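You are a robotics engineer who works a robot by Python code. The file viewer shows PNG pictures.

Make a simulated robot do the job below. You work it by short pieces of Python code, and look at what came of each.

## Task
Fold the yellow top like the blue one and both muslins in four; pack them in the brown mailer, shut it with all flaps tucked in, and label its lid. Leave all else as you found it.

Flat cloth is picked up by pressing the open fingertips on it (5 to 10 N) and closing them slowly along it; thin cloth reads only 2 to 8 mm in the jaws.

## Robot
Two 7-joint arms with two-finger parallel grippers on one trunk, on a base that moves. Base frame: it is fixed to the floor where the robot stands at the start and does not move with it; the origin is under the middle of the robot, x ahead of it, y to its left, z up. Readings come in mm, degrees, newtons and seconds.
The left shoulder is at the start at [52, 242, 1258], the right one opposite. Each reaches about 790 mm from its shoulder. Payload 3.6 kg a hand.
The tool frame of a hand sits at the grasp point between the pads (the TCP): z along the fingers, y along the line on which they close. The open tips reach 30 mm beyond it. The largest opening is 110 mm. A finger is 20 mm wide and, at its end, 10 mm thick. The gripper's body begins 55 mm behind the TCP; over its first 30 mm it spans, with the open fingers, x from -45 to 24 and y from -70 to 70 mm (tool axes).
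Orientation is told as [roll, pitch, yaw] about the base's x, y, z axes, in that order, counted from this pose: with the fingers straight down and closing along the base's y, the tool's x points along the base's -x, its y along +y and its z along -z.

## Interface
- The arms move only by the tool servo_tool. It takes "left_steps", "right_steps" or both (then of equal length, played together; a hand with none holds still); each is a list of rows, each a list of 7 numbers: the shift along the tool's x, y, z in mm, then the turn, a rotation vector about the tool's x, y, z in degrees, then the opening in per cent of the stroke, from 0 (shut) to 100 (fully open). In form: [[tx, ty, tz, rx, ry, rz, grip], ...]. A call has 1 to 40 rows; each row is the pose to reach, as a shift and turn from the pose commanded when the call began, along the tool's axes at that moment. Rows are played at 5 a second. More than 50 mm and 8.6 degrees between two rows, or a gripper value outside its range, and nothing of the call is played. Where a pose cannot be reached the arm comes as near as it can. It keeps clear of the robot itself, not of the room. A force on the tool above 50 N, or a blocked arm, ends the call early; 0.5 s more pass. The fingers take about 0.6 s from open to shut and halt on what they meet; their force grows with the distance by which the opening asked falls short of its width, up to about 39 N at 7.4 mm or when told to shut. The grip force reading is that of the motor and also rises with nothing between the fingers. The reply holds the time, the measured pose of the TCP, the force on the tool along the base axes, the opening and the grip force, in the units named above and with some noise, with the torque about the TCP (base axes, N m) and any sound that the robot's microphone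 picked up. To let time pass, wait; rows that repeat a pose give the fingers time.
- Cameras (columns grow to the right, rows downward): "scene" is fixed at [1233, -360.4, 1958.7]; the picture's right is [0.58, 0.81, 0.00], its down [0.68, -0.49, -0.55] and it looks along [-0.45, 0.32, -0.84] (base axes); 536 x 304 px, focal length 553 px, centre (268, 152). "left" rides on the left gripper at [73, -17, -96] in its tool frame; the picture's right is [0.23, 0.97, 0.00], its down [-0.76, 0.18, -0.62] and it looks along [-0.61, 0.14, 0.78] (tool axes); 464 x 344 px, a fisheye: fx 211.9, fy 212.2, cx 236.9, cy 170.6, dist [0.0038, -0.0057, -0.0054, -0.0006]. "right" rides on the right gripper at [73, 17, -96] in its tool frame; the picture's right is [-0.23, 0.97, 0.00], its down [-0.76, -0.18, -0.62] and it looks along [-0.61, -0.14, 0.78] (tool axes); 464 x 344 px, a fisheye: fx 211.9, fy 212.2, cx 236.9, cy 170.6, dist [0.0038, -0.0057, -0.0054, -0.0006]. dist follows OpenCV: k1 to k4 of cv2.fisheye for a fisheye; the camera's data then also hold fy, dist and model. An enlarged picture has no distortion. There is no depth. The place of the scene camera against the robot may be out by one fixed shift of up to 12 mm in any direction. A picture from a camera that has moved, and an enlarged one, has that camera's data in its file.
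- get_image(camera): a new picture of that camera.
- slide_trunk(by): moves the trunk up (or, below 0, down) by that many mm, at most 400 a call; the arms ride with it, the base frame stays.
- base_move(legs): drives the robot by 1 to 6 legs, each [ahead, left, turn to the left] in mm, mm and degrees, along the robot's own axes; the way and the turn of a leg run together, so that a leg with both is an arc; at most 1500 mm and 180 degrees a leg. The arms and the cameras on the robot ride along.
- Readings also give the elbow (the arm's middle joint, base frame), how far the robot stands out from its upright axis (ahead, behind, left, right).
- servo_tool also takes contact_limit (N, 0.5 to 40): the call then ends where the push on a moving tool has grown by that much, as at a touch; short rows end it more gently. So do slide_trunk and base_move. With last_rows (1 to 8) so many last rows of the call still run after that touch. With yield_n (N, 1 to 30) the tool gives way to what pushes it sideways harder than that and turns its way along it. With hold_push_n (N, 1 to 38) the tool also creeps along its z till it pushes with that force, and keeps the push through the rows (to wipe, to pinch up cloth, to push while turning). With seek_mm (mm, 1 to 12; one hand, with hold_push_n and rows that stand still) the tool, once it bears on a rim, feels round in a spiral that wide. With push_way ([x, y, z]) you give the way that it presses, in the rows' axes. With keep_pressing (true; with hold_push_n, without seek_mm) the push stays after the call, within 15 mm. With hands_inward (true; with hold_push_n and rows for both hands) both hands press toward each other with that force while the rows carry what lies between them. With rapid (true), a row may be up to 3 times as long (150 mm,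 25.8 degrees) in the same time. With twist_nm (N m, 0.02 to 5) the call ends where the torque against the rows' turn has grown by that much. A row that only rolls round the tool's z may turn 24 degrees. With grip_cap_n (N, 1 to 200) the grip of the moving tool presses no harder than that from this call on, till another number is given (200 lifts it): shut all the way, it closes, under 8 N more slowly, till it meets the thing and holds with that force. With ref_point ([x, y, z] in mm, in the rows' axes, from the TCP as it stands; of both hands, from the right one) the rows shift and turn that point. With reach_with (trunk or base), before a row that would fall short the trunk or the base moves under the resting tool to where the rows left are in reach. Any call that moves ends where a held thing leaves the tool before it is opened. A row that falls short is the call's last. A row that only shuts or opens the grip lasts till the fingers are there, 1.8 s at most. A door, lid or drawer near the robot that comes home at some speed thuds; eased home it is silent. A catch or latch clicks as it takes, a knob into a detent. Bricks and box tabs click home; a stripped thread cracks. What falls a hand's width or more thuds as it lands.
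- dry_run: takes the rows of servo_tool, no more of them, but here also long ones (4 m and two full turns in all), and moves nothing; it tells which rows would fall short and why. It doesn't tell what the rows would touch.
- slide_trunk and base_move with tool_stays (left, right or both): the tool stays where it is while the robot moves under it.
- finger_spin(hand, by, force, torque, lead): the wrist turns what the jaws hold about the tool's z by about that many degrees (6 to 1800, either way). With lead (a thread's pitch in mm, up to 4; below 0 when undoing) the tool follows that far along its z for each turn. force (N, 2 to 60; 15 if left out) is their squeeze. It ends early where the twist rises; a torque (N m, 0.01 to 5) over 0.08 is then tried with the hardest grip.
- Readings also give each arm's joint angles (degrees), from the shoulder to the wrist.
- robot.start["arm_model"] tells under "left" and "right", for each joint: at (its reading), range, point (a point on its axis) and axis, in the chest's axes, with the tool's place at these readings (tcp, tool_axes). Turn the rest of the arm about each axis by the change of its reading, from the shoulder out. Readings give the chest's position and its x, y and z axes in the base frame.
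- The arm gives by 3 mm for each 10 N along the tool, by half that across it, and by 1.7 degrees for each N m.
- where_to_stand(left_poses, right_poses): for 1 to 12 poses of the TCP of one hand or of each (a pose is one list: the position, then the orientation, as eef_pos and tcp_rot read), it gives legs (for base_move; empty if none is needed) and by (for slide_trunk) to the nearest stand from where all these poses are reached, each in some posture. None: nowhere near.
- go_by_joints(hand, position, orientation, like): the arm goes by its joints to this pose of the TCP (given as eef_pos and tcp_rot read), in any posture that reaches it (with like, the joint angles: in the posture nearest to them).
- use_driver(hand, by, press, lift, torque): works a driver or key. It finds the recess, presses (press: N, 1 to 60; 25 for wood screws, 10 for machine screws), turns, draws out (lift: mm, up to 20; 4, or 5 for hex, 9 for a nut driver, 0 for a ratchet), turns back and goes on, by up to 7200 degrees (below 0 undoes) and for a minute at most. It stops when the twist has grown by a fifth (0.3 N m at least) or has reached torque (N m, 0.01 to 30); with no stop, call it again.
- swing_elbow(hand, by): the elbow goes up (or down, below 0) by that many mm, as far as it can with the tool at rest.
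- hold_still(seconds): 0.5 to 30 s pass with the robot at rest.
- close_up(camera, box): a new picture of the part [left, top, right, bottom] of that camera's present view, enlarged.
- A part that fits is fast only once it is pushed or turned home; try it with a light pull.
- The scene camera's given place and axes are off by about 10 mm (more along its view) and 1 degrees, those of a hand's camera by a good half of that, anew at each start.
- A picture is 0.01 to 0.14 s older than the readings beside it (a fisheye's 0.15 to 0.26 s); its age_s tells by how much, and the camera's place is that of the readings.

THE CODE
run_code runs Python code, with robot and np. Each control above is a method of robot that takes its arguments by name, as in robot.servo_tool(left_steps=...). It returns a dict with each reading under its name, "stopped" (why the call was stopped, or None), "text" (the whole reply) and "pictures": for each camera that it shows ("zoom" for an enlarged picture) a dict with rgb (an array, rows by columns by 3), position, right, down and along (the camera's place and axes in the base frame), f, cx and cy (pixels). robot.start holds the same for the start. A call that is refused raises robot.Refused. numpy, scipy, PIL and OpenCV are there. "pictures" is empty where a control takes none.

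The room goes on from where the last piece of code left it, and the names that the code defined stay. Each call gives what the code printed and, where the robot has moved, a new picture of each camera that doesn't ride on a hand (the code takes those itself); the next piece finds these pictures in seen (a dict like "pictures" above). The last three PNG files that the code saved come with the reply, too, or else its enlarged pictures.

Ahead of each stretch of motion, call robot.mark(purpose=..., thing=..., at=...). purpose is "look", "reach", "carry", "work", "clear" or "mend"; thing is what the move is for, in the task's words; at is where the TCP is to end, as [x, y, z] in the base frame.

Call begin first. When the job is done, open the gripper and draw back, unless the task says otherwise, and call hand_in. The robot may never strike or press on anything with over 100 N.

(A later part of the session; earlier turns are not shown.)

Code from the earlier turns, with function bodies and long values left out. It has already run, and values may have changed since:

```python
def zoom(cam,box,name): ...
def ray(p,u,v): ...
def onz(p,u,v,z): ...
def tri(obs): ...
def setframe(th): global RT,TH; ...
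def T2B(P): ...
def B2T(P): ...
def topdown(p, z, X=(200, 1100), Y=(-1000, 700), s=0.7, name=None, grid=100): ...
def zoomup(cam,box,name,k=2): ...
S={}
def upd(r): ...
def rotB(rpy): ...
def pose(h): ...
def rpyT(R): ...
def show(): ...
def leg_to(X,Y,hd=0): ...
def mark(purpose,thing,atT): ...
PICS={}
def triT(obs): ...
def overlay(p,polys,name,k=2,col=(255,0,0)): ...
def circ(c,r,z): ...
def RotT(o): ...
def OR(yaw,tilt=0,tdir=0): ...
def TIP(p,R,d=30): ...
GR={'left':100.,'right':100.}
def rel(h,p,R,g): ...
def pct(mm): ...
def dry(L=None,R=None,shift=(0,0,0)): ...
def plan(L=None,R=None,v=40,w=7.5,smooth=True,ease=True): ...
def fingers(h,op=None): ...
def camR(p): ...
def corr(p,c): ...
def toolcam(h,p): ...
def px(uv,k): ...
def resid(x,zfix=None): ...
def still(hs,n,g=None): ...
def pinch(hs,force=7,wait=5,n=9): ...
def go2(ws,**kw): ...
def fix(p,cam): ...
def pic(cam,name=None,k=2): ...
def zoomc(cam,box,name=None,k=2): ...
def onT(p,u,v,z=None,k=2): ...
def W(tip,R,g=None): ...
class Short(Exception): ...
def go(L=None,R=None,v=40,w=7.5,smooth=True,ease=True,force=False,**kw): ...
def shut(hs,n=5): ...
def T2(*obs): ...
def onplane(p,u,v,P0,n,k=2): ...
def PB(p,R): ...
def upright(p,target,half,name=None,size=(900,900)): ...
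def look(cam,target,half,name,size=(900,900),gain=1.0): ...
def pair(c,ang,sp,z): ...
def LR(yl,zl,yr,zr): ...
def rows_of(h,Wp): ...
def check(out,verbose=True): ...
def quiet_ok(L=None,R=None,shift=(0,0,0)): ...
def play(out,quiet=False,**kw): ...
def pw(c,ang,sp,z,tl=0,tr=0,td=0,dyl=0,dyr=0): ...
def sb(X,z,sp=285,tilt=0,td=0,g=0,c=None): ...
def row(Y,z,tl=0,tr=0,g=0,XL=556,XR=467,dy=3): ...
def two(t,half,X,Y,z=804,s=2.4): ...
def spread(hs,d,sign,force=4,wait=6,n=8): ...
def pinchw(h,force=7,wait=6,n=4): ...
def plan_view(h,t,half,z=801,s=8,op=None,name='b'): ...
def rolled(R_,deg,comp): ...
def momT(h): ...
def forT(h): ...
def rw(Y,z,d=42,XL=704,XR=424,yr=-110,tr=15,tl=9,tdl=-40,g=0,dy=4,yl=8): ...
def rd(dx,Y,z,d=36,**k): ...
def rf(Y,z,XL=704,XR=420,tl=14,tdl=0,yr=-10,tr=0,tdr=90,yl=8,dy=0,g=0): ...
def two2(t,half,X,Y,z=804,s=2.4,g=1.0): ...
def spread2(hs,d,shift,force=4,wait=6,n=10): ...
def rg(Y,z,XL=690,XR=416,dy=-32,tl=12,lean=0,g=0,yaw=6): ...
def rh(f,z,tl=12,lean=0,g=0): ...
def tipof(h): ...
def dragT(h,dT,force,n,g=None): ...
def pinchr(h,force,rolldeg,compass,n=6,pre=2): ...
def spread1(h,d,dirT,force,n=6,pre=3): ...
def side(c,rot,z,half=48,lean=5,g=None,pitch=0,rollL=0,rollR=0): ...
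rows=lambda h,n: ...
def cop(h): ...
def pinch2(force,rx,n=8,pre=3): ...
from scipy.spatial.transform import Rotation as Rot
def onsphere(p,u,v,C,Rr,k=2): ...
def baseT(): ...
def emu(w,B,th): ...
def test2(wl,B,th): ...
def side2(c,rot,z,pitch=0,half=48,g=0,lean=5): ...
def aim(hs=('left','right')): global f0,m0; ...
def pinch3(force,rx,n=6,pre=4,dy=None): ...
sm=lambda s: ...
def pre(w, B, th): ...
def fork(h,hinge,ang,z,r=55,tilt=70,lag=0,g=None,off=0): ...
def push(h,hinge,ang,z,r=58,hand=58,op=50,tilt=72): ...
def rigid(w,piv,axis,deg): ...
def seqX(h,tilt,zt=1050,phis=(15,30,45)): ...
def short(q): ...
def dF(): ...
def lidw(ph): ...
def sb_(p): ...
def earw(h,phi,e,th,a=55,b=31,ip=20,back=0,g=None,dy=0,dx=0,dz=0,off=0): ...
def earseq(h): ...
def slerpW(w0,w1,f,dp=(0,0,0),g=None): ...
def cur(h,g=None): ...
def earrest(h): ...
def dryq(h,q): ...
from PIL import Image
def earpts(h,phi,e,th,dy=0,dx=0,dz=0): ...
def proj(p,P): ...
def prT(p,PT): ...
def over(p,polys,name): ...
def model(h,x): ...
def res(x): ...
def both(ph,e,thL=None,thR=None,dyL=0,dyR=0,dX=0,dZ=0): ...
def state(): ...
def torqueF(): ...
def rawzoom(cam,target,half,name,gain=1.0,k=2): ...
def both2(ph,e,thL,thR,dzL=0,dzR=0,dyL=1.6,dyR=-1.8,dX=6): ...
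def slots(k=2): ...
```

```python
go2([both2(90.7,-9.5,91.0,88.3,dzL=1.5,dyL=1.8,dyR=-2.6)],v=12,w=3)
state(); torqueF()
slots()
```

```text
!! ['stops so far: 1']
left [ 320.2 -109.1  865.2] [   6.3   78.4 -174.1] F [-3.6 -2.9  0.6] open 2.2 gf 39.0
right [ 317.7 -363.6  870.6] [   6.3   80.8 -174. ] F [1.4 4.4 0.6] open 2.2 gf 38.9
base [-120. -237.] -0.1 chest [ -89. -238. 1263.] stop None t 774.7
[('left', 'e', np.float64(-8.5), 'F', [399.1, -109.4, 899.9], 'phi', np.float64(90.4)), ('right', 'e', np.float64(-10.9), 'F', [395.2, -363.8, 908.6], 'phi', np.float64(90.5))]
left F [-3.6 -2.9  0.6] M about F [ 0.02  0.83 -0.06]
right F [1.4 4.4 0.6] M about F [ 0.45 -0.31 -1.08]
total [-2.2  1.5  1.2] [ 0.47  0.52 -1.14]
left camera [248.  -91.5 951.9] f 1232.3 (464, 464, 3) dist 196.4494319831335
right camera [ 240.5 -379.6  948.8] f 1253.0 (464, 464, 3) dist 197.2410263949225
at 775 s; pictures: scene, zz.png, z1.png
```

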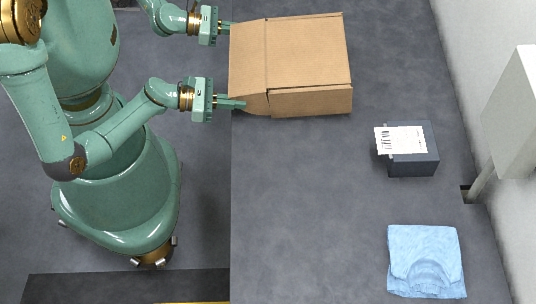

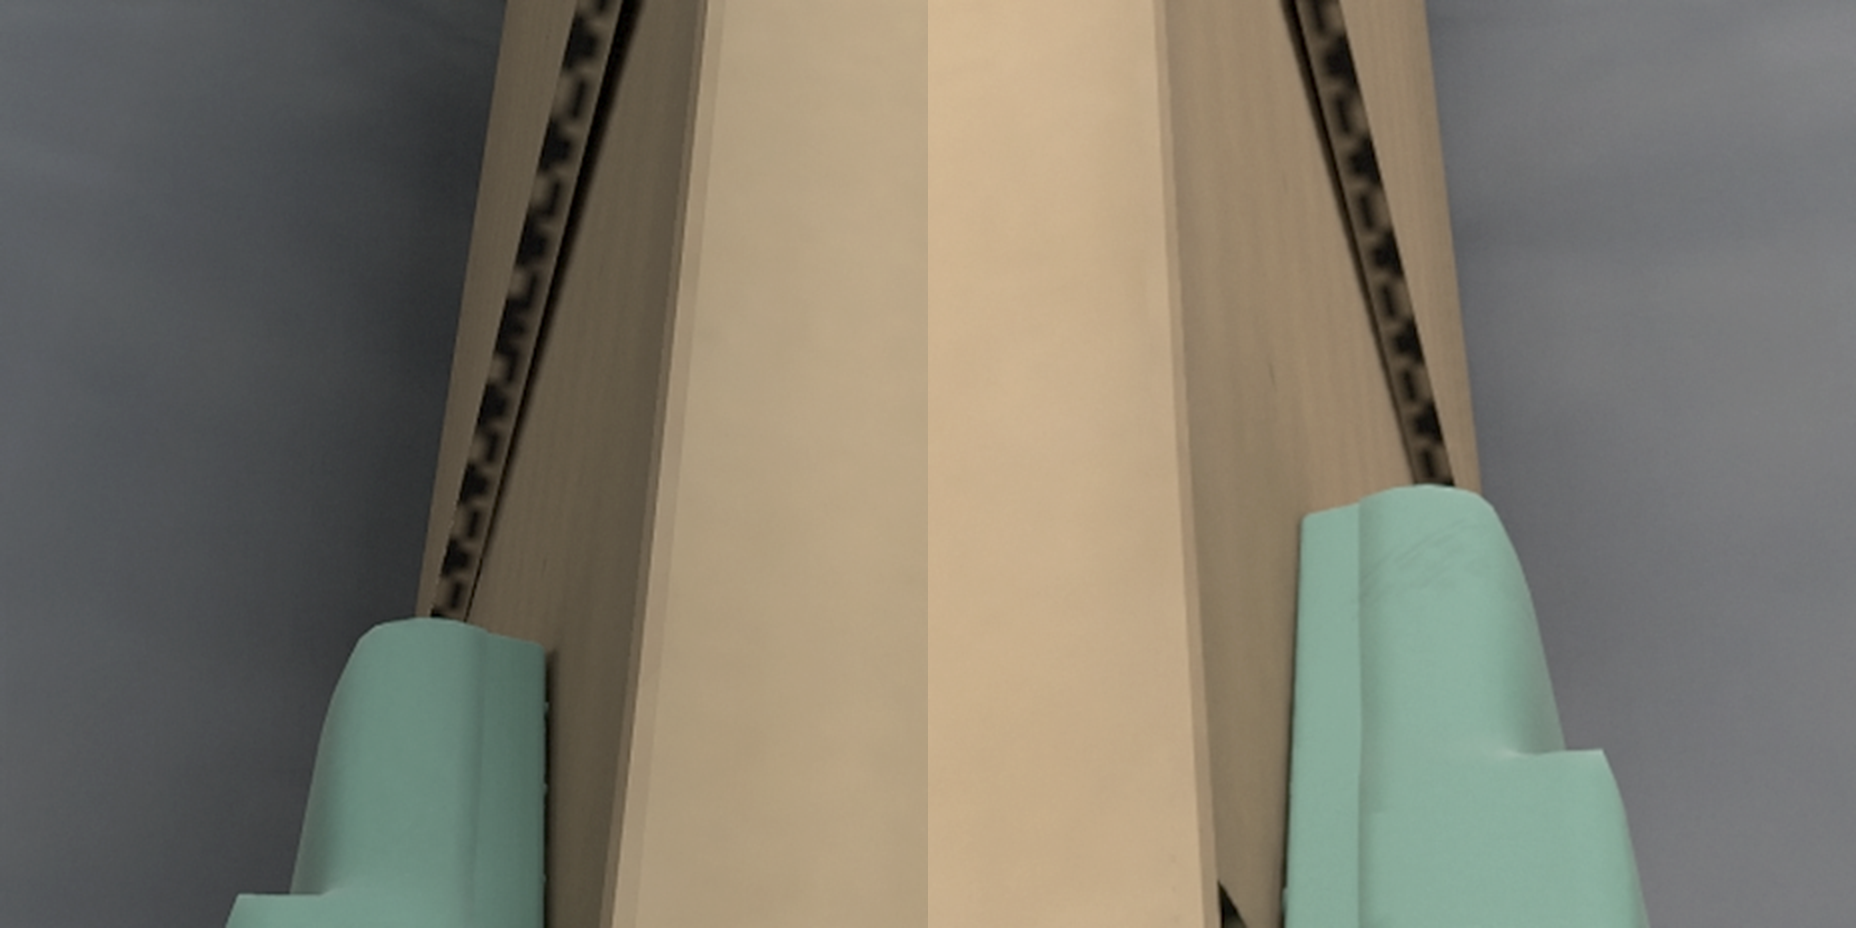

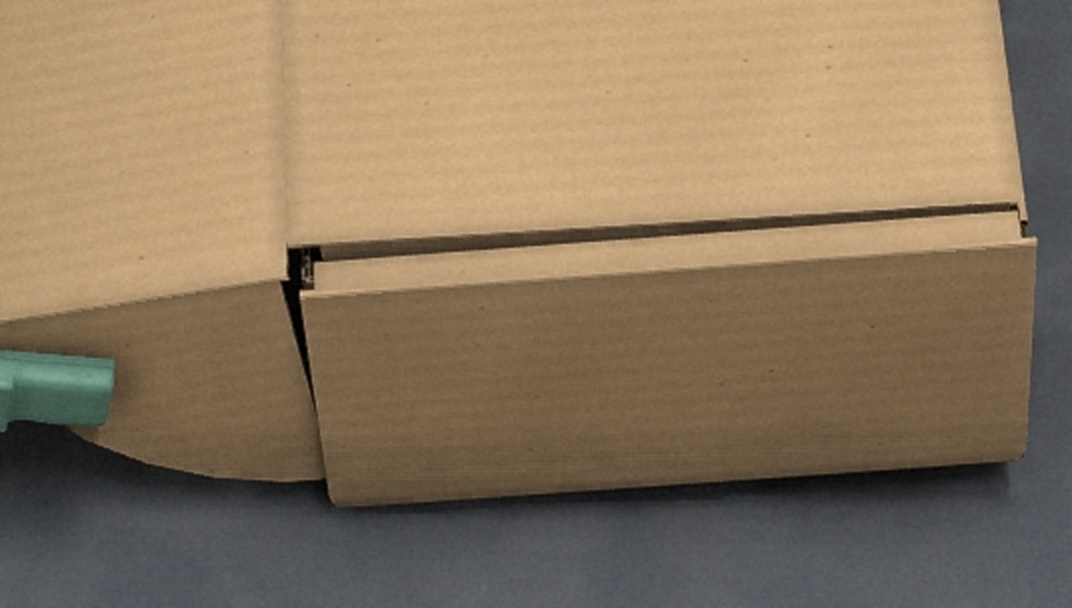

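```python
def strad(alpha,Fx,Fz,Y=-236,d=53,yaw=-90,up=0,L=None):
    a=np.radians(alpha); Rm=OR(yaw,alpha,0); L=2*d*np.cos(a) if L is None else L
    tip=np.array([Fx,Y,Fz+up])+d*np.sin(a)*Rm[:,2]
    return W(tip,Rm,pct(L))
print(pct(106),pct(12),S['left_joint angles'],S['right_joint angles'],S['left_elbow'],S['right_elbow'])
c=cur('left'); zt=c[1][:,2]
w1=(c[0],c[1],pct(11)); w2=(c[0]-66*zt,c[1],pct(11))
for yaw in(-90,90):
    s0=strad(0,399,897,yaw=yaw,up=25)
    w3=slerpW(w2,s0,0.15,dp=(-18,15,65),g=pct(20)); w4=slerpW(w2,s0,0.6,dp=(0,0,55),g=pct(80))
    print(yaw,dryq('left',[w1,w2,w3,w4,s0]), '|', dryq('left',[w1,w2,w3,w4,s0]+[strad(a,405,897,yaw=yaw) for a in(0,15,30,47)]))
```

```text
96.36363636363636 10.909090909090908 [8.0, 25.5, -54.5, 101.2, -47.6, -62.1, -70.5] [8.7, 24.9, -56.2, 100.5, -50.0, -64.9, -69.7] [-116.9, 34.0, 971.1] [469.2, -359.1, 970.0]
-90 ok | ok
90 (row 19: joint 7 at its end ; short by 3.0 mm and 1.0 degrees of 19 | (row 19: joint 7 at its end ; short by 26.0 mm and 2.0 degrees of 26
at 775 s; pictures: scene
```

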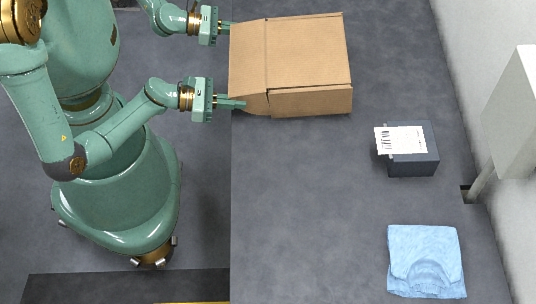

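```python
mark('clear','brown mailer, left ear',[255,-109,878])
go(L=[w1,w1],v=10)
state(); torqueF()
robot.hold_still(seconds=0.5)
slots()
```

```text
!! ['stops so far: 1']
left [ 320.  -109.5  865. ] [   4.8   78.  -175.8] F [ 0.9 -1.   0.3] open 11.2 gf 0.2
right [ 317.3 -364.4  869.3] [   5.    79.8 -174.7] F [-1.2  1.4  0.6] open 2.2 gf 39.1
base [-120. -237.] -0.1 chest [ -89. -238. 1263.] stop None t 776.6
[('left', 'e', np.float64(-8.0), 'F', [399.2, -109.8, 899.2], 'phi', np.float64(90.7)), ('right', 'e', np.float64(-9.8), 'F', [395.4, -364.2, 905.9], 'phi', np.float64(91.2))]
left F [ 0.9 -1.   0.3] M about F [-0.06  0.18  0.18]
right F [-1.2  1.4  0.6] M about F [ 0.46  0.26 -0.52]
total [-0.3  0.4  0.9] [ 0.4   0.43 -0.34]
left camera [248.6 -91.7 952.4] f 1232.3 (464, 464, 3) dist 196.2276065596504
right camera [ 241.5 -381.2  948.8] f 1230.3 (464, 464, 3) dist 196.57093693867782
at 777 s; pictures: scene, zz.png, z1.png
```

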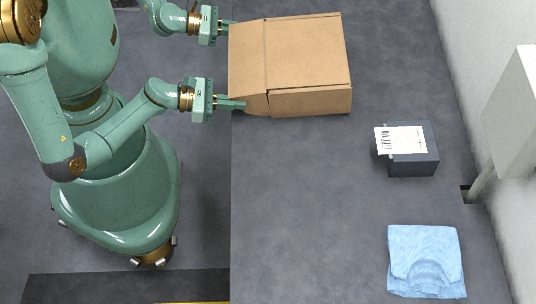

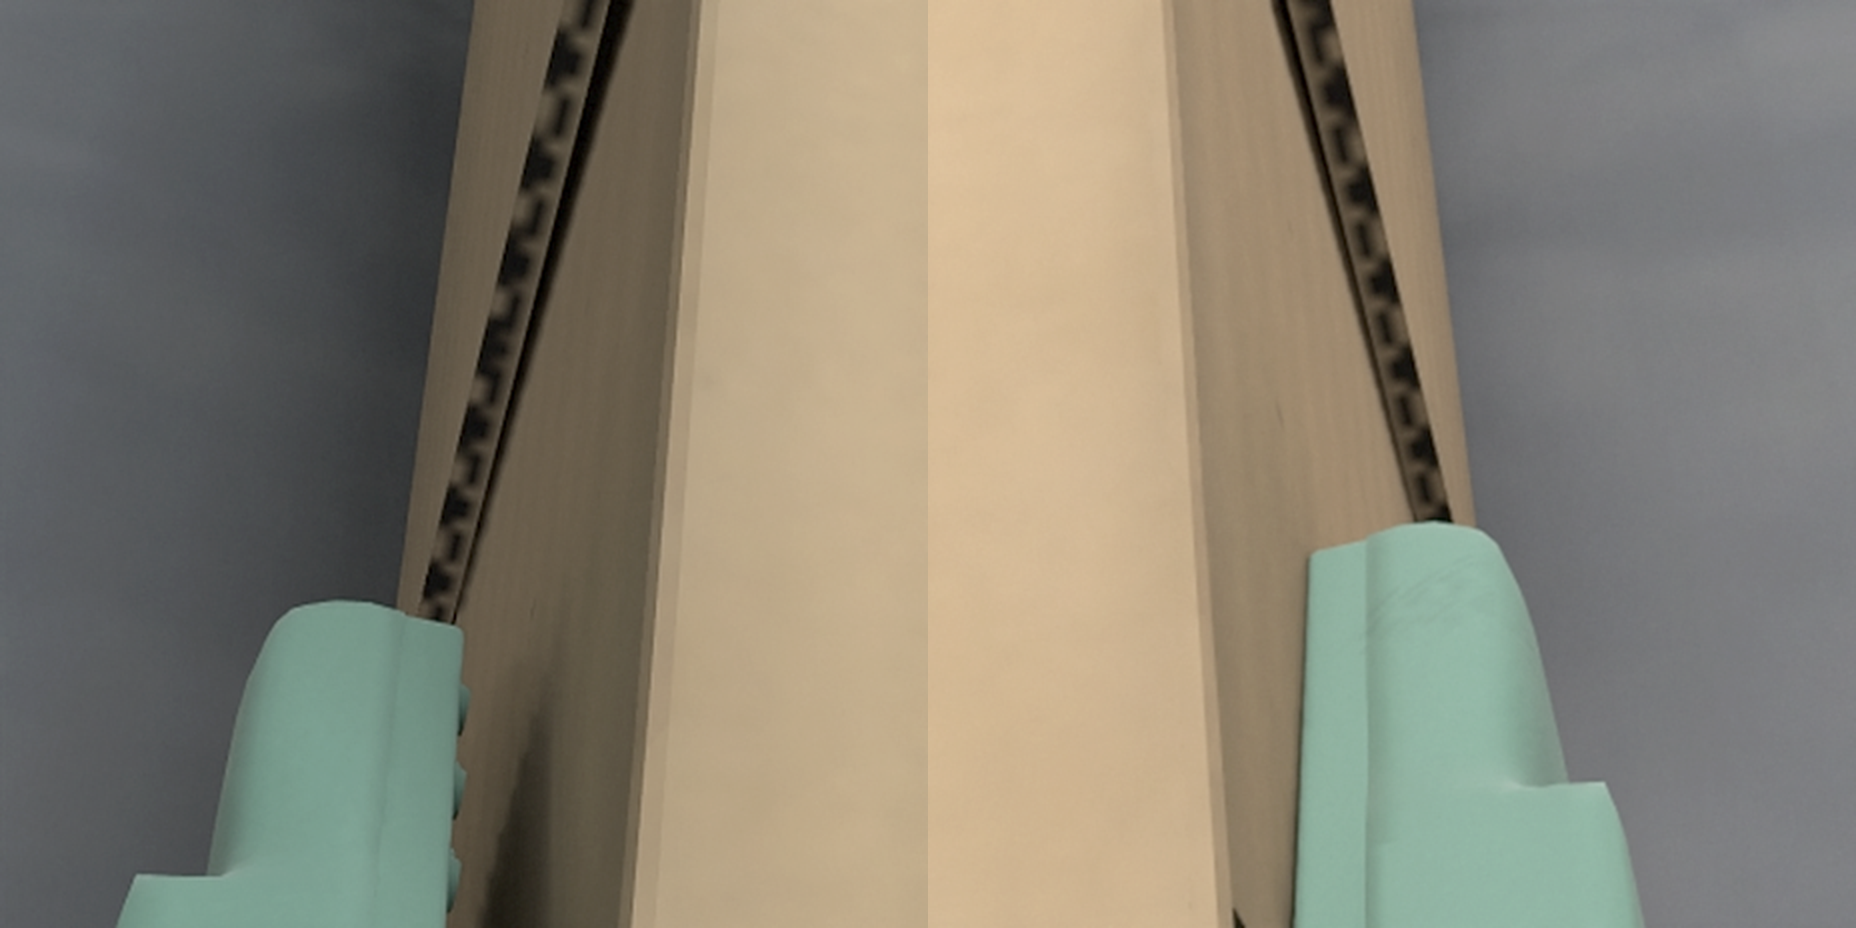

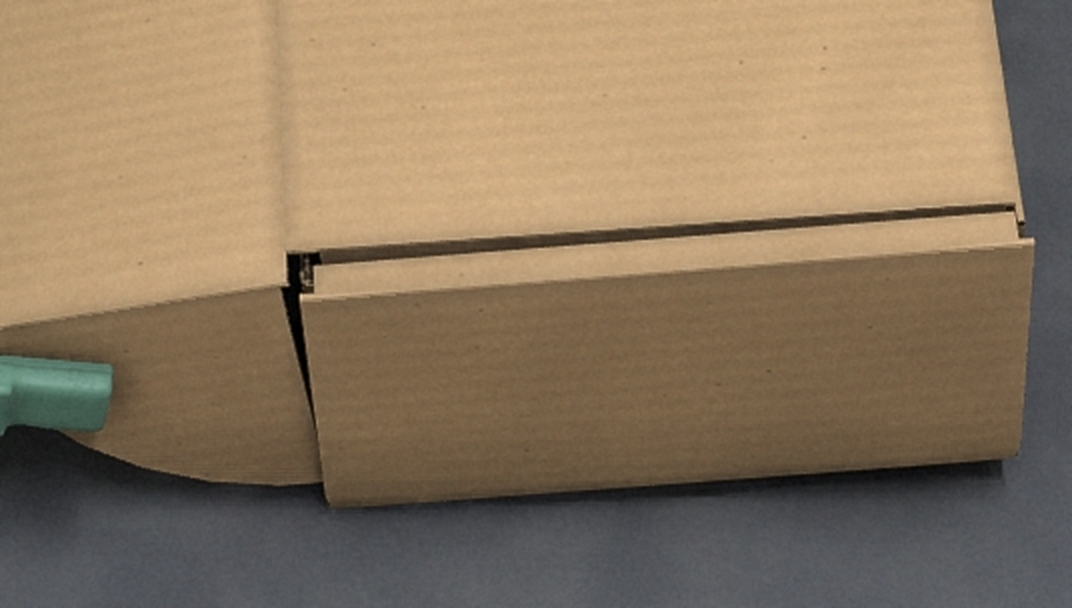

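```python
go(L=[w2],v=25)
robot.hold_still(seconds=0.5) if False else None
look('left',[405,-108,825],40,'z2',gain=1.5)
look('left',[402,-108,860],70,'z3',gain=1.3)
```

```text
!! ['stops so far: 1']
left [ 257.2 -107.7  878.7] [  10.1   79.4 -169.3] F [ 0.9 -0.7  0.7] open 11.2 gf 0.1
right [ 316.5 -364.2  869.4] [   4.7   79.8 -174.3] F [-2.4  0.9  1. ] open 2.2 gf 39.2
base [-120. -237.] -0.1 chest [ -89. -238. 1263.] stop None t 779.0
at 779 s; pictures: scene, z2.png, z3.png
```

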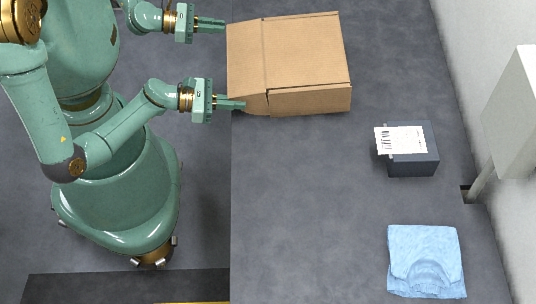

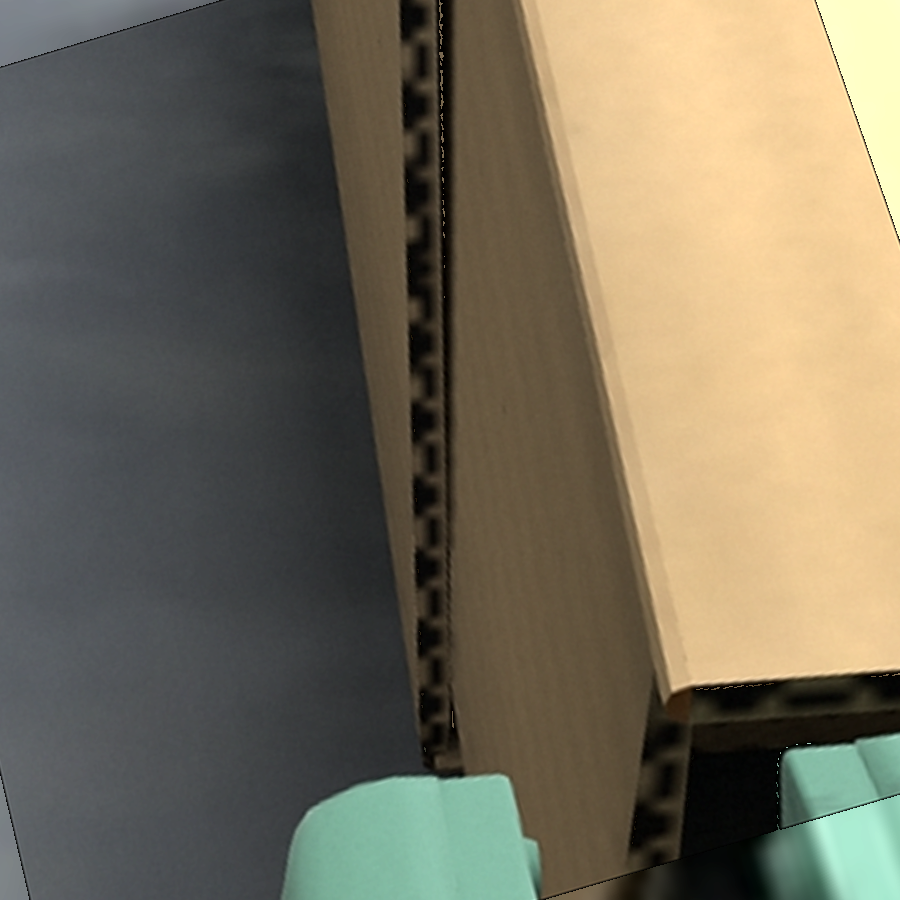

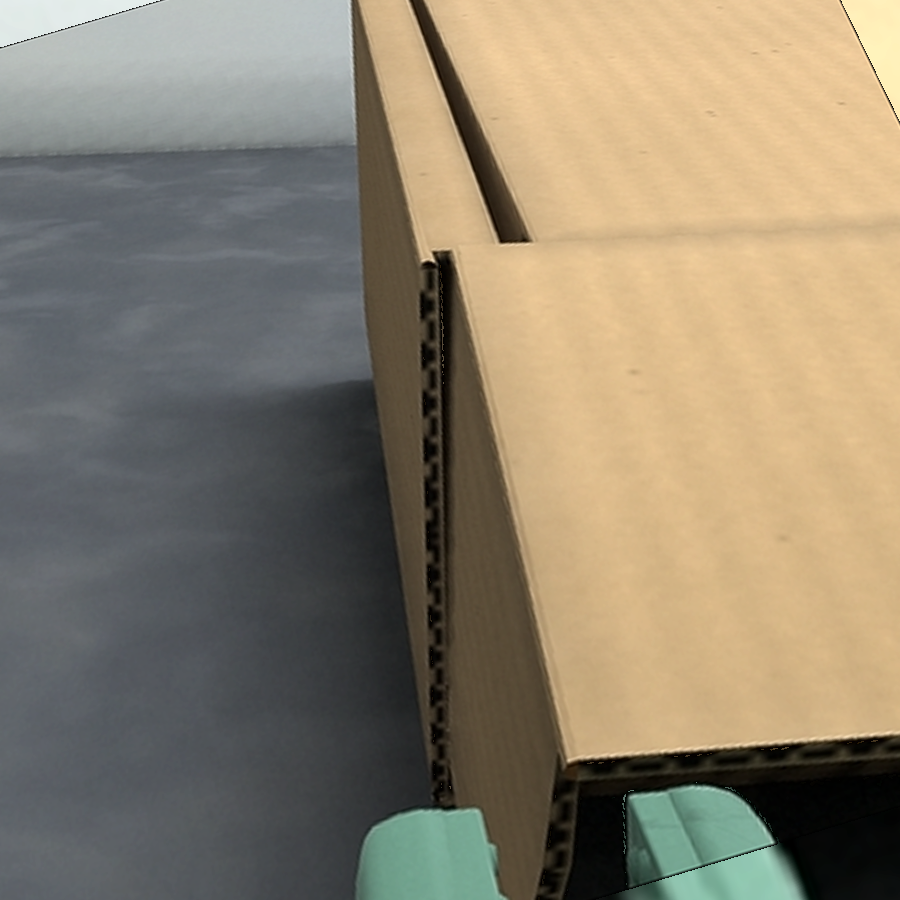

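```python
mark('reach','brown mailer, lid at its front crease',[403,-236,950])
s0=strad(0,403,897,up=24)
w3=slerpW(w2,s0,0.15,dp=(-22,15,65),g=pct(20)); w4=slerpW(w2,s0,0.6,dp=(0,0,55),g=pct(80))
go(L=[w3,w4,s0],v=[35,35,22],w=7.5)
state()
pic('left','l'); zoomc('scene',[220,0,380,130],'z1',k=2)
```

```text
!! ['stops so far: 1']
left [ 403.9 -236.   951. ] [  0.1   0.2 -90. ] F [ 0.4 -0.7  0.4] open 107.0 gf 0.0
right [ 316.8 -364.2  869.4] [   4.7   79.8 -174.5] F [-2.   1.9  0.6] open 2.2 gf 38.5
base [-120. -237.] -0.1 chest [ -89. -238. 1263.] stop None t 786.9
[('left', 'e', np.float64(69.9), 'F', [453.9, -235.9, 880.7], 'phi', np.float64(95.8)), ('right', 'e', np.float64(-9.8), 'F', [394.9, -363.8, 906.0], 'phi', np.float64(91.2))]
at 787 s; pictures: scene, l.png, z1.png
```

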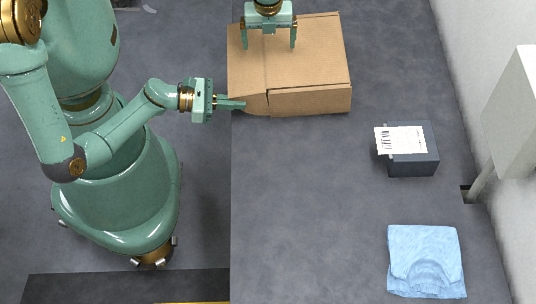

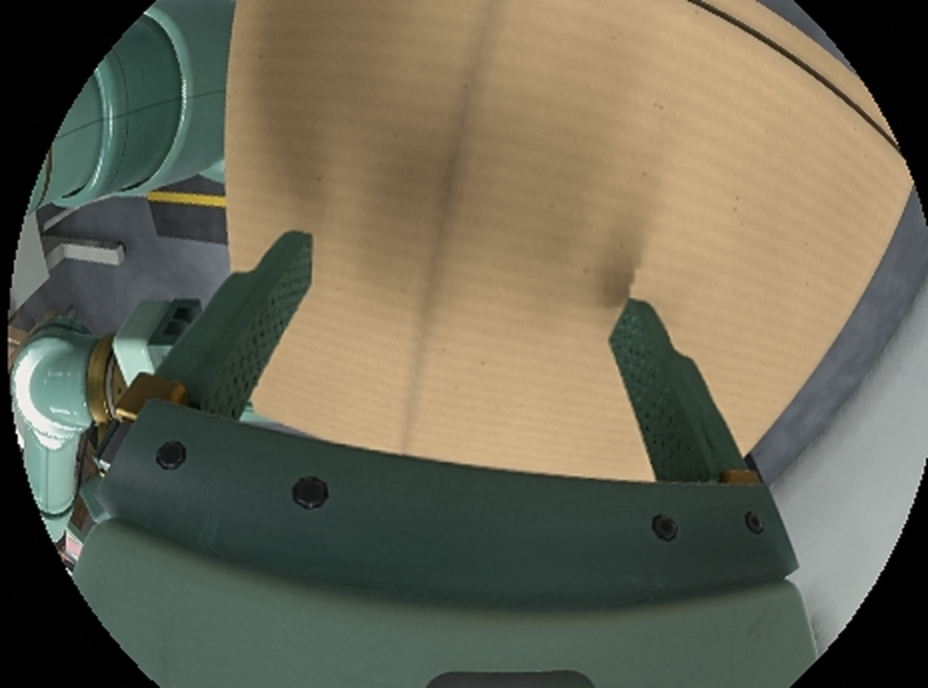

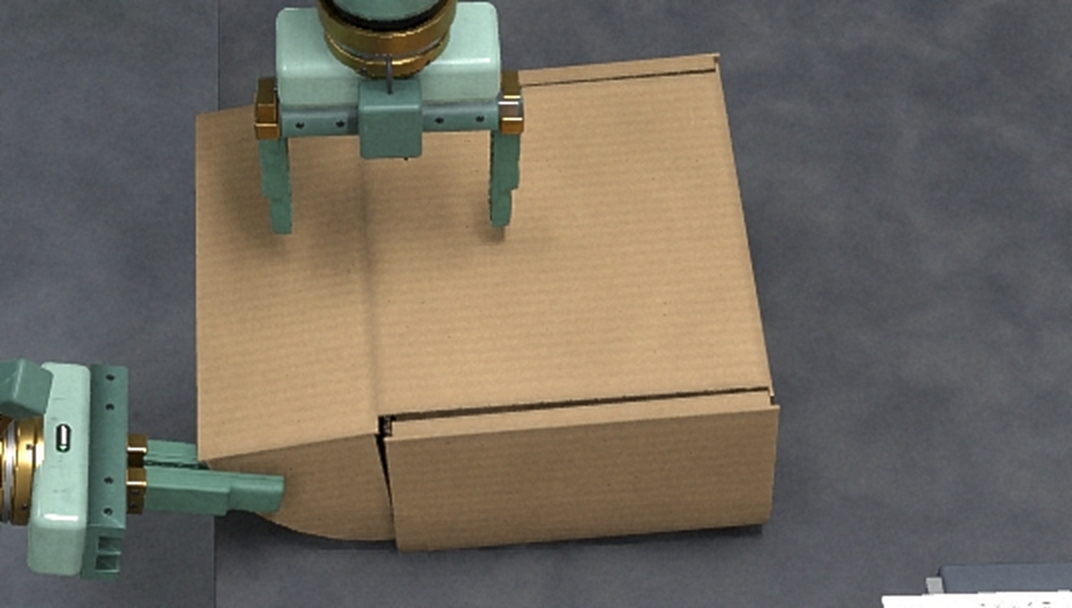

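```python
p=PICS['l']
print([onT(p,u,v,903,k=2).round(1) for u,v in[(490,10),(455,170),(432,295),(408,440)]])
mark('work','brown mailer, lid held down',[403,-236,928])
r0=cur('right'); r1=rigid(r0,[407,-364,804],[0,1,0],3.6)
go(L=[strad(0,402,897,up=11)],R=[r1],v=6,w=1.5)
state()
f0L=forT('left').copy(); f0R=forT('right').copy()
r=robot.servo_tool(left_steps=[[0,0,0,0,0,0,GR['left']]]*6,hold_push_n=10,keep_pressing=True); upd(r); show(); print(r['text'][-300:])
print('dF',(forT('left')-f0L).round(1),(forT('right')-f0R).round(1),'tip',tipof('left').round(1))
zoomc('scene',[235,60,355,130],'z1',k=2)
```

```text
[array([ 388.4, -151.1,  903. ]), array([ 389.8, -204.4,  903. ]), array([ 391.2, -254. ,  903. ]), array([ 393.4, -345.4,  903. ])]
!! ['stops so far: 1']
left [ 401.6 -236.1  938.2] [  0.1   0.2 -89.9] F [ 0.3 -0.6  0.5] open 107.0 gf 0.2
right [ 320.9 -364.   875. ] [   3.    76.  -176.1] F [-1.1  0.8  1.6] open 2.2 gf 39.0
base [-120. -237.] -0.1 chest [ -89. -239. 1263.] stop None t 788.1
[('left', 'e', np.float64(69.9), 'F', [451.5, -236.0, 867.9], 'phi', np.float64(99.4)), ('right', 'e', np.float64(-6.0), 'F', [401.2, -363.6, 906.3], 'phi', np.float64(91.1))]
left [ 401.5 -236.3  928.9] [  0.9   0.1 -89.8] F [-1.2  1.   8.2] open 107.0 gf 0.0
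right [ 321.  -364.   874.7] [   2.6   75.8 -176.5] F [-0.9  0.   0. ] open 2.2 gf 39.8
base [-120. -237.] -0.1 chest [ -90. -238. 1263.] stop None t 789.6
's z of: [170.0, -170.0]
trunk travel left (down, up): [-377.0, 387.0]
robot x, y, heading: [129.8, -231.9, 55.9]
stands out: [600.0, 310.0, 300.0, 430.0]
chest position: [147.5, -207.6, 1262.8]
chest axes: [[0.5578, 0.8253, -0.0878], [-0.8285, 0.5599, 0.0], [0.0492, 0.0727, 0.9961]]
stops so far: 1
dF [-1.4  1.6  7.7] [ 0.3 -0.8 -1.6] tip [ 401.9 -236.2  898.9]
at 790 s; pictures: scene, z1.png
```

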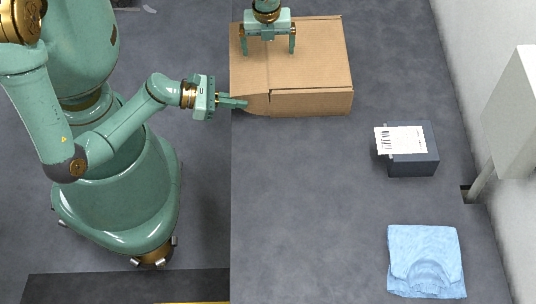

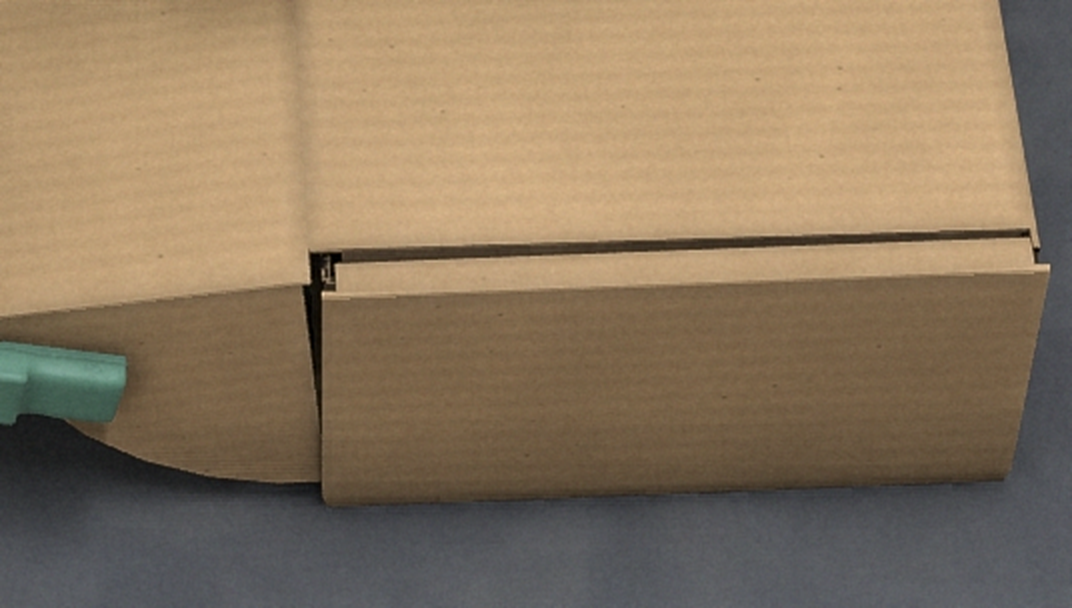

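```python
mark('work','brown mailer, ears of the front flap',[328,-364,860])
def Fof(h='right'):
    c=cur(h); zt=c[1][:,2]; er=np.arctan2(-zt[2],zt[0])-np.radians(20); tip=c[0]+30*zt
    return tip-55*np.array([-np.cos(er),0,np.sin(er)])-33*np.array([-np.sin(er),0,-np.cos(er)])
FR=Fof(); AX=np.array([-0.026,1,0]); AX/=np.linalg.norm(AX)
r0=cur('right')
def rep():
    state(); c=cur('right'); M=momT('right')+np.cross((c[0]-FR)/1000,forT('right')); print('right M about F',M.round(2),'left tip',tipof('left').round(1), 'press',S.get('left_still pressing with'))
rep()
go(R=[rigid(r0,FR,AX,-k) for k in(2,4,6)],v=5,w=1.5,contact_limit=9)
rep()
zoomc('scene',[235,60,355,130],'z1',k=2)
```

```text
[('left', 'e', np.float64(69.1), 'F', [452.4, -236.2, 859.3], 'phi', np.float64(101.8)), ('right', 'e', np.float64(-5.8), 'F', [401.5, -363.6, 905.7], 'phi', np.float64(91.2))]
right M about F [ 0.44  0.26 -0.09] left tip [ 401.9 -236.2  898.9] press 10
!! ['left_still pressing with: 10', 'stops so far: 1']
left [ 402.6 -236.7  926.5] [  1.1   0.1 -89.7] F [0.2 1.9 9.4] open 107.0 gf 0.1
right [ 325.2 -365.   866.1] [   3.8   81.2 -175.2] F [-3.9 -1.3 -0.1] open 2.2 gf 39.0
base [-120. -237.] -0.1 chest [ -90. -239. 1263.] stop None t 791.9
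[('left', 'e', np.float64(68.9), 'F', [453.8, -236.7, 857.1], 'phi', np.float64(102.5)), ('right', 'e', np.float64(-11.2), 'F', [402.4, -364.5, 904.6], 'phi', np.float64(91.6))]
right M about F [0.39 0.72 0.2 ] left tip [ 403.2 -236.7  896.5] press 10
at 792 s; pictures: scene, z1.png
```

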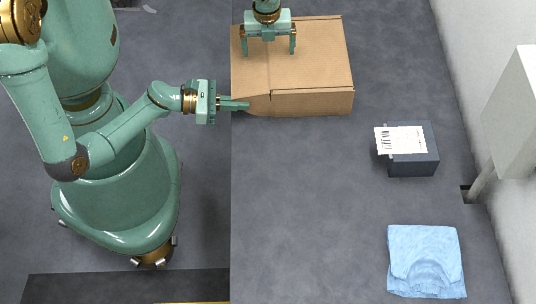

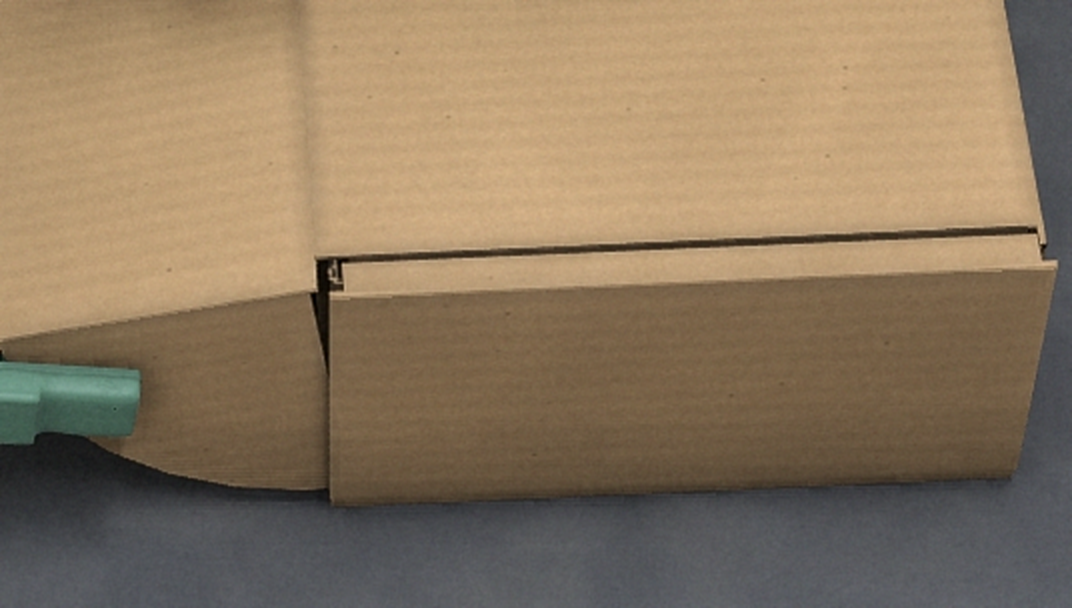

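```python
r0=cur('right'); FR=Fof()
A_=np.array([-np.cos(np.radians(11)),0,-np.sin(np.radians(11))])
r1=rigid(r0,FR,A_,-1.0)   # check the sense: the ear's tip must go inward (+Y)
tipear=FR+np.array([17,0,-88]); 
print((Rot.from_rotvec(A_*np.radians(-1.0)).apply(tipear-FR)+FR-tipear).round(2))
go(R=[rigid(r1,FR,AX,-k) for k in(2.5,5,7.5)],v=5,w=1.5,contact_limit=9)
rep()
zoomc('scene',[235,60,355,130],'z1',k=2); zoomc('scene',[220,0,380,130],'z2',k=2)
```

```text
[-0.    1.56  0.01]
!! ['left_still pressing with: 10', 'stops so far: 1']
left [ 402.8 -236.7  926.2] [  1.3   0.2 -89.6] F [1.1 1.9 9.8] open 107.2 gf 1.1
right [ 330.8 -365.   856.7] [   8.6   88.8 -170.3] F [-5.1 -2.3  0.1] open 2.2 gf 39.0
base [-120. -237.] -0.1 chest [ -90. -239. 1263.] stop None t 793.8
[('left', 'e', np.float64(68.7), 'F', [454.2, -236.6, 857.0], 'phi', np.float64(102.5)), ('right', 'e', np.float64(-18.8), 'F', [402.2, -364.5, 905.1], 'phi', np.float64(91.4))]
right M about F [0.11 1.   0.07] left tip [ 403.5 -236.6  896.2] press 10
at 794 s; pictures: scene, z1.png, z2.png
```

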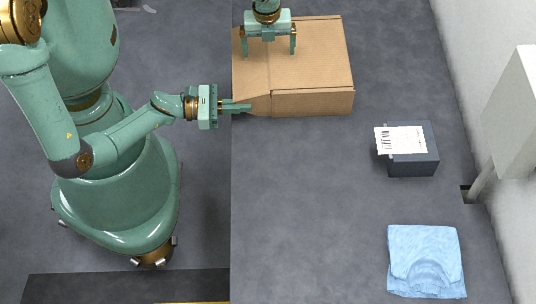

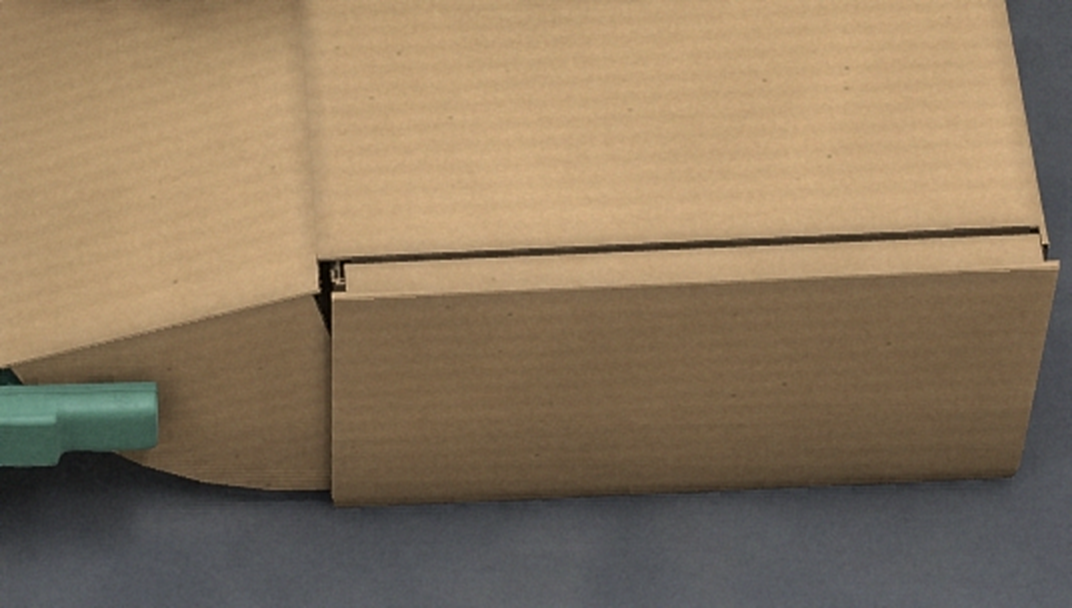

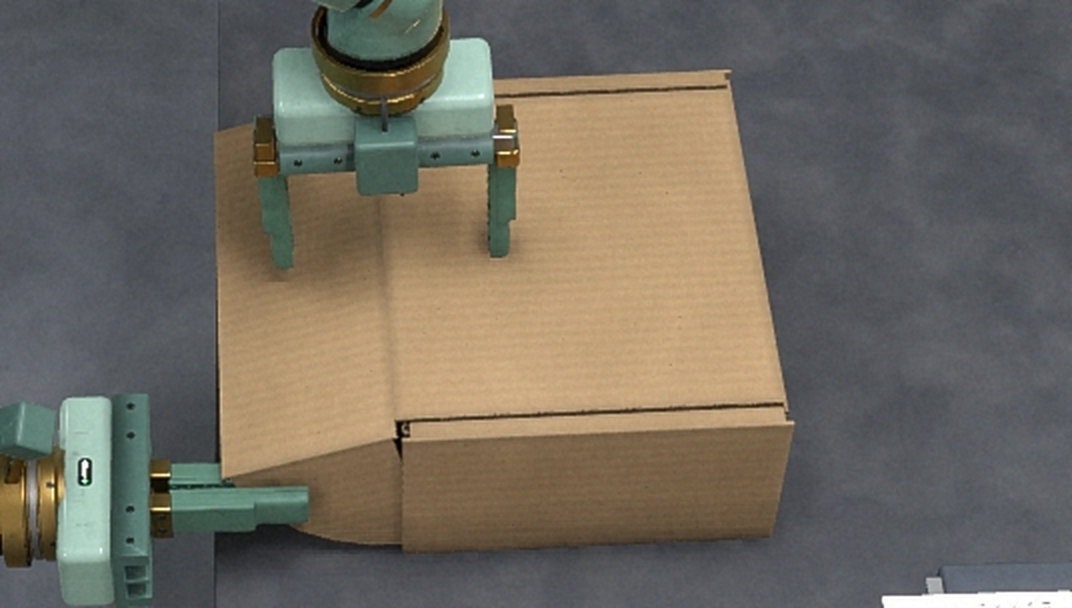

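```python
r0=cur('right'); FR=Fof()
mark('work','brown mailer, ears of the front flap',[341,-365,845])
go(R=[rigid(r0,FR,AX,-k) for k in(3.3,6.6,10)],v=7,w=2.5,contact_limit=9)
rep()
zoomc('scene',[235,60,355,130],'z1',k=2); zoomc('scene',[220,0,380,130],'z2',k=2)
```

```text
!! ['left_still pressing with: 10', 'stops so far: 1']
left [ 403.3 -236.5  925.9] [  1.4   0.2 -89.6] F [ 2.5  2.4 10.1] open 107.5 gf 1.5
right [ 339.7 -364.9  845.3] [178.7  81.2   0. ] F [-5.3 -2.6  0.3] open 2.2 gf 39.0
base [-120. -237.] -0.1 chest [ -90. -239. 1263.] stop None t 795.4
[('left', 'e', np.float64(68.6), 'F', [454.8, -236.4, 856.7], 'phi', np.float64(102.5)), ('right', 'e', np.float64(-28.8), 'F', [401.7, -364.2, 905.3], 'phi', np.float64(91.4))]
right M about F [0.2  0.83 0.07] left tip [ 404.  -236.4  895.9] press 10
at 795 s; pictures: scene, z1.png, z2.png
```

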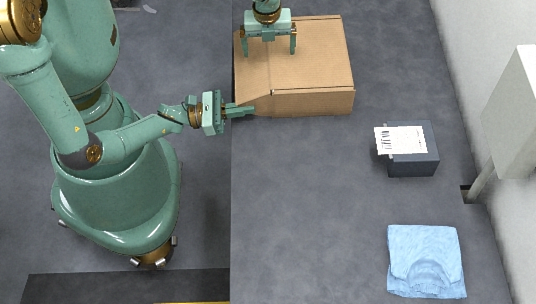

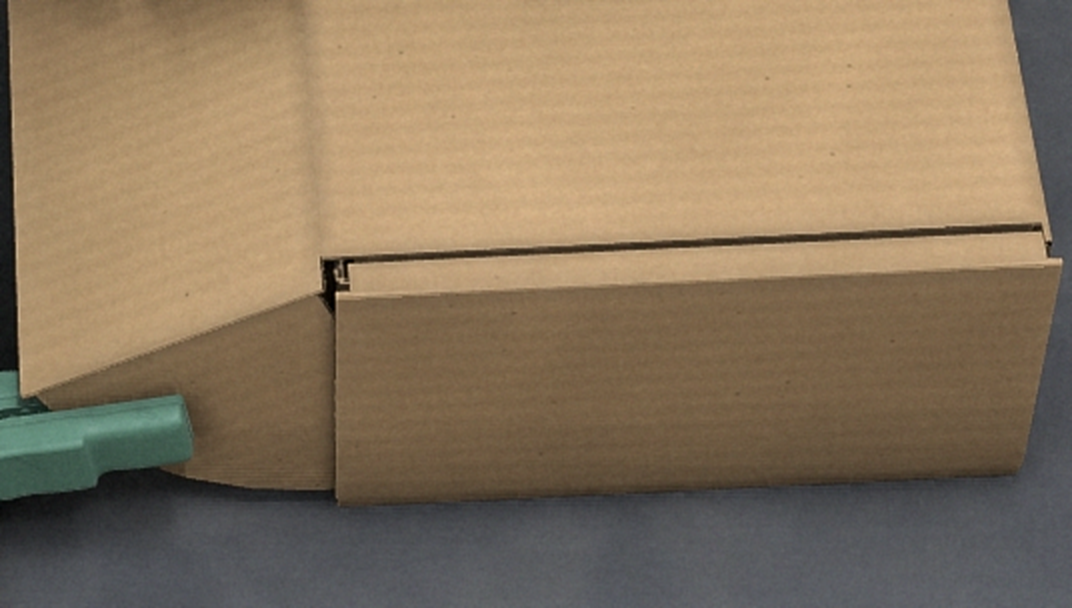

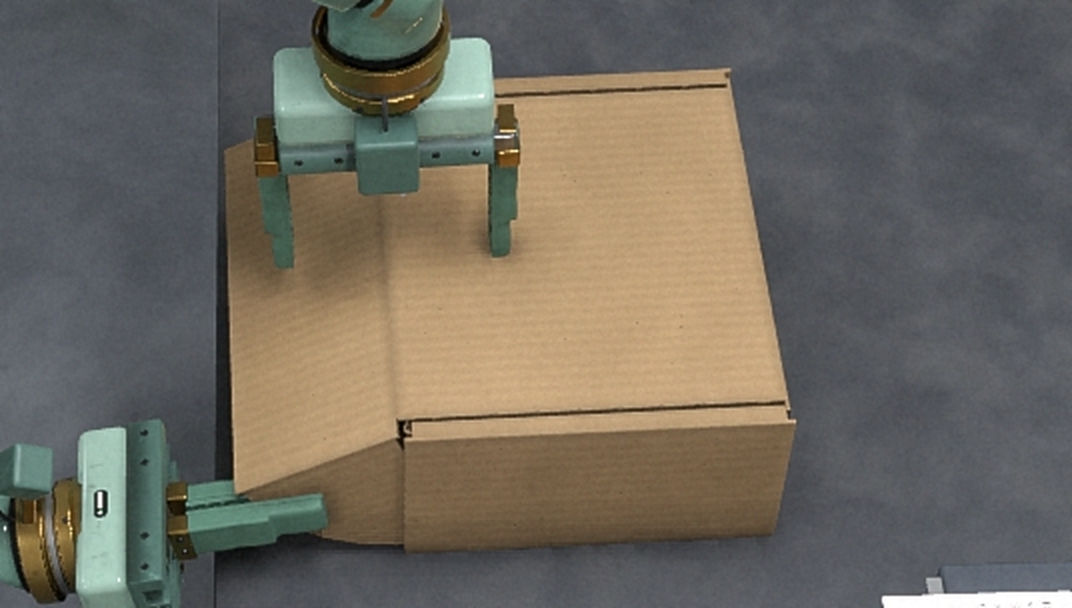

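```python
mark('clear','brown mailer, right ear',[280,-365,836])
c=cur('right')
go(R=[(c[0],c[1],pct(11)),(c[0],c[1],pct(11))],v=10)
rep()
zoomc('scene',[235,60,355,130],'z1',k=2)
```

```text
!! ['left_still pressing with: 10', 'stops so far: 1']
left [ 403.2 -236.3  925.9] [  1.4   0.1 -89.6] F [3.  1.2 9.5] open 107.5 gf 1.4
right [ 341.2 -364.5  845.6] [176.6  80.   -2.5] F [-2.   1.   0.1] open 11.2 gf 0.1
base [-120. -237.] -0.1 chest [ -90. -238. 1263.] stop None t 796.9
[('left', 'e', np.float64(68.6), 'F', [454.7, -236.3, 856.7], 'phi', np.float64(102.5)), ('right', 'e', np.float64(-30.0), 'F', [401.9, -364.0, 906.9], 'phi', np.float64(90.9))]
right M about F [ 0.06  0.24 -0.17] left tip [ 403.9 -236.3  895.9] press 10
at 797 s; pictures: scene, z1.png
```

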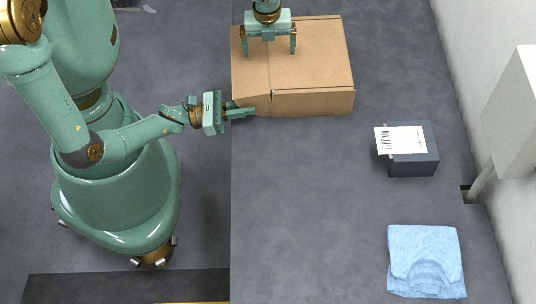

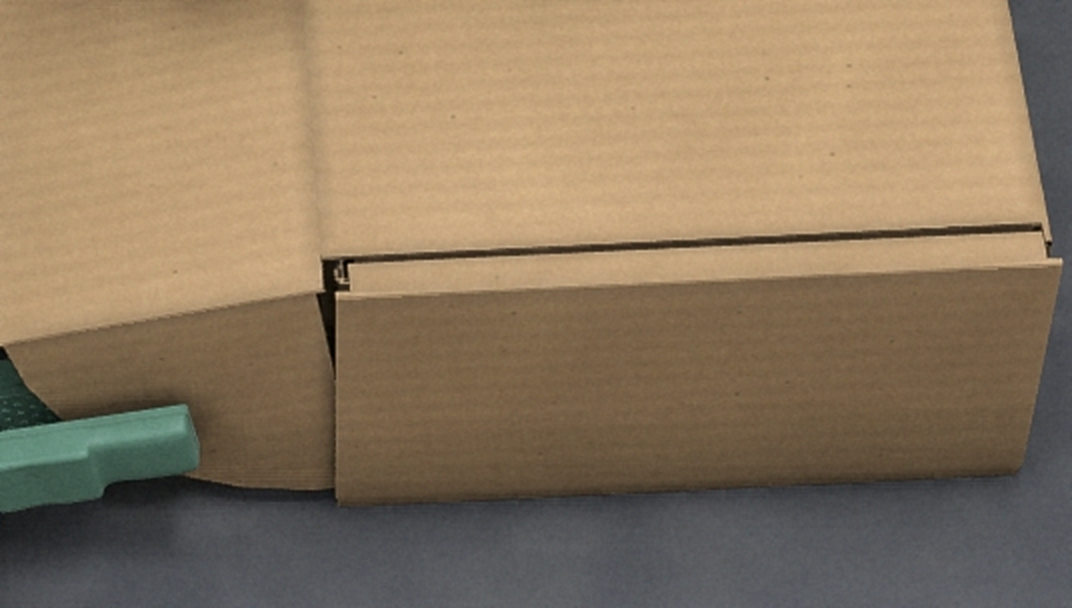

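```python
p=pic('left','l')
top=topdown(p,(300,480),(-380,-140),897,'td') if False else None
c=cur('left'); Rm=c[1]; yt=Rm[:,1]*np.sign(Rm[0,1]); Bc=tipof('left')+yt*S['left_opening']/2; print('B',Bc.round(1))
over(p,[[(x,y,897) for y in np.linspace(-150,-360,8)] for x in(395,400,405)],'ov') if False else None
for x in(395,400,405): print(x,[ (2*np.array(prT(p,np.array([x,y,897.])))).round(0).tolist() for y in(-170,-236,-330)])
```

```text
B [ 457.7 -235.9  897.2]
395 [[501.0, 74.0], [447.0, 282.0], [409.0, 452.0]]
400 [[519.0, 79.0], [463.0, 285.0], [419.0, 454.0]]
405 [[538.0, 84.0], [478.0, 288.0], [430.0, 455.0]]
at 797 s; pictures: l.png
```

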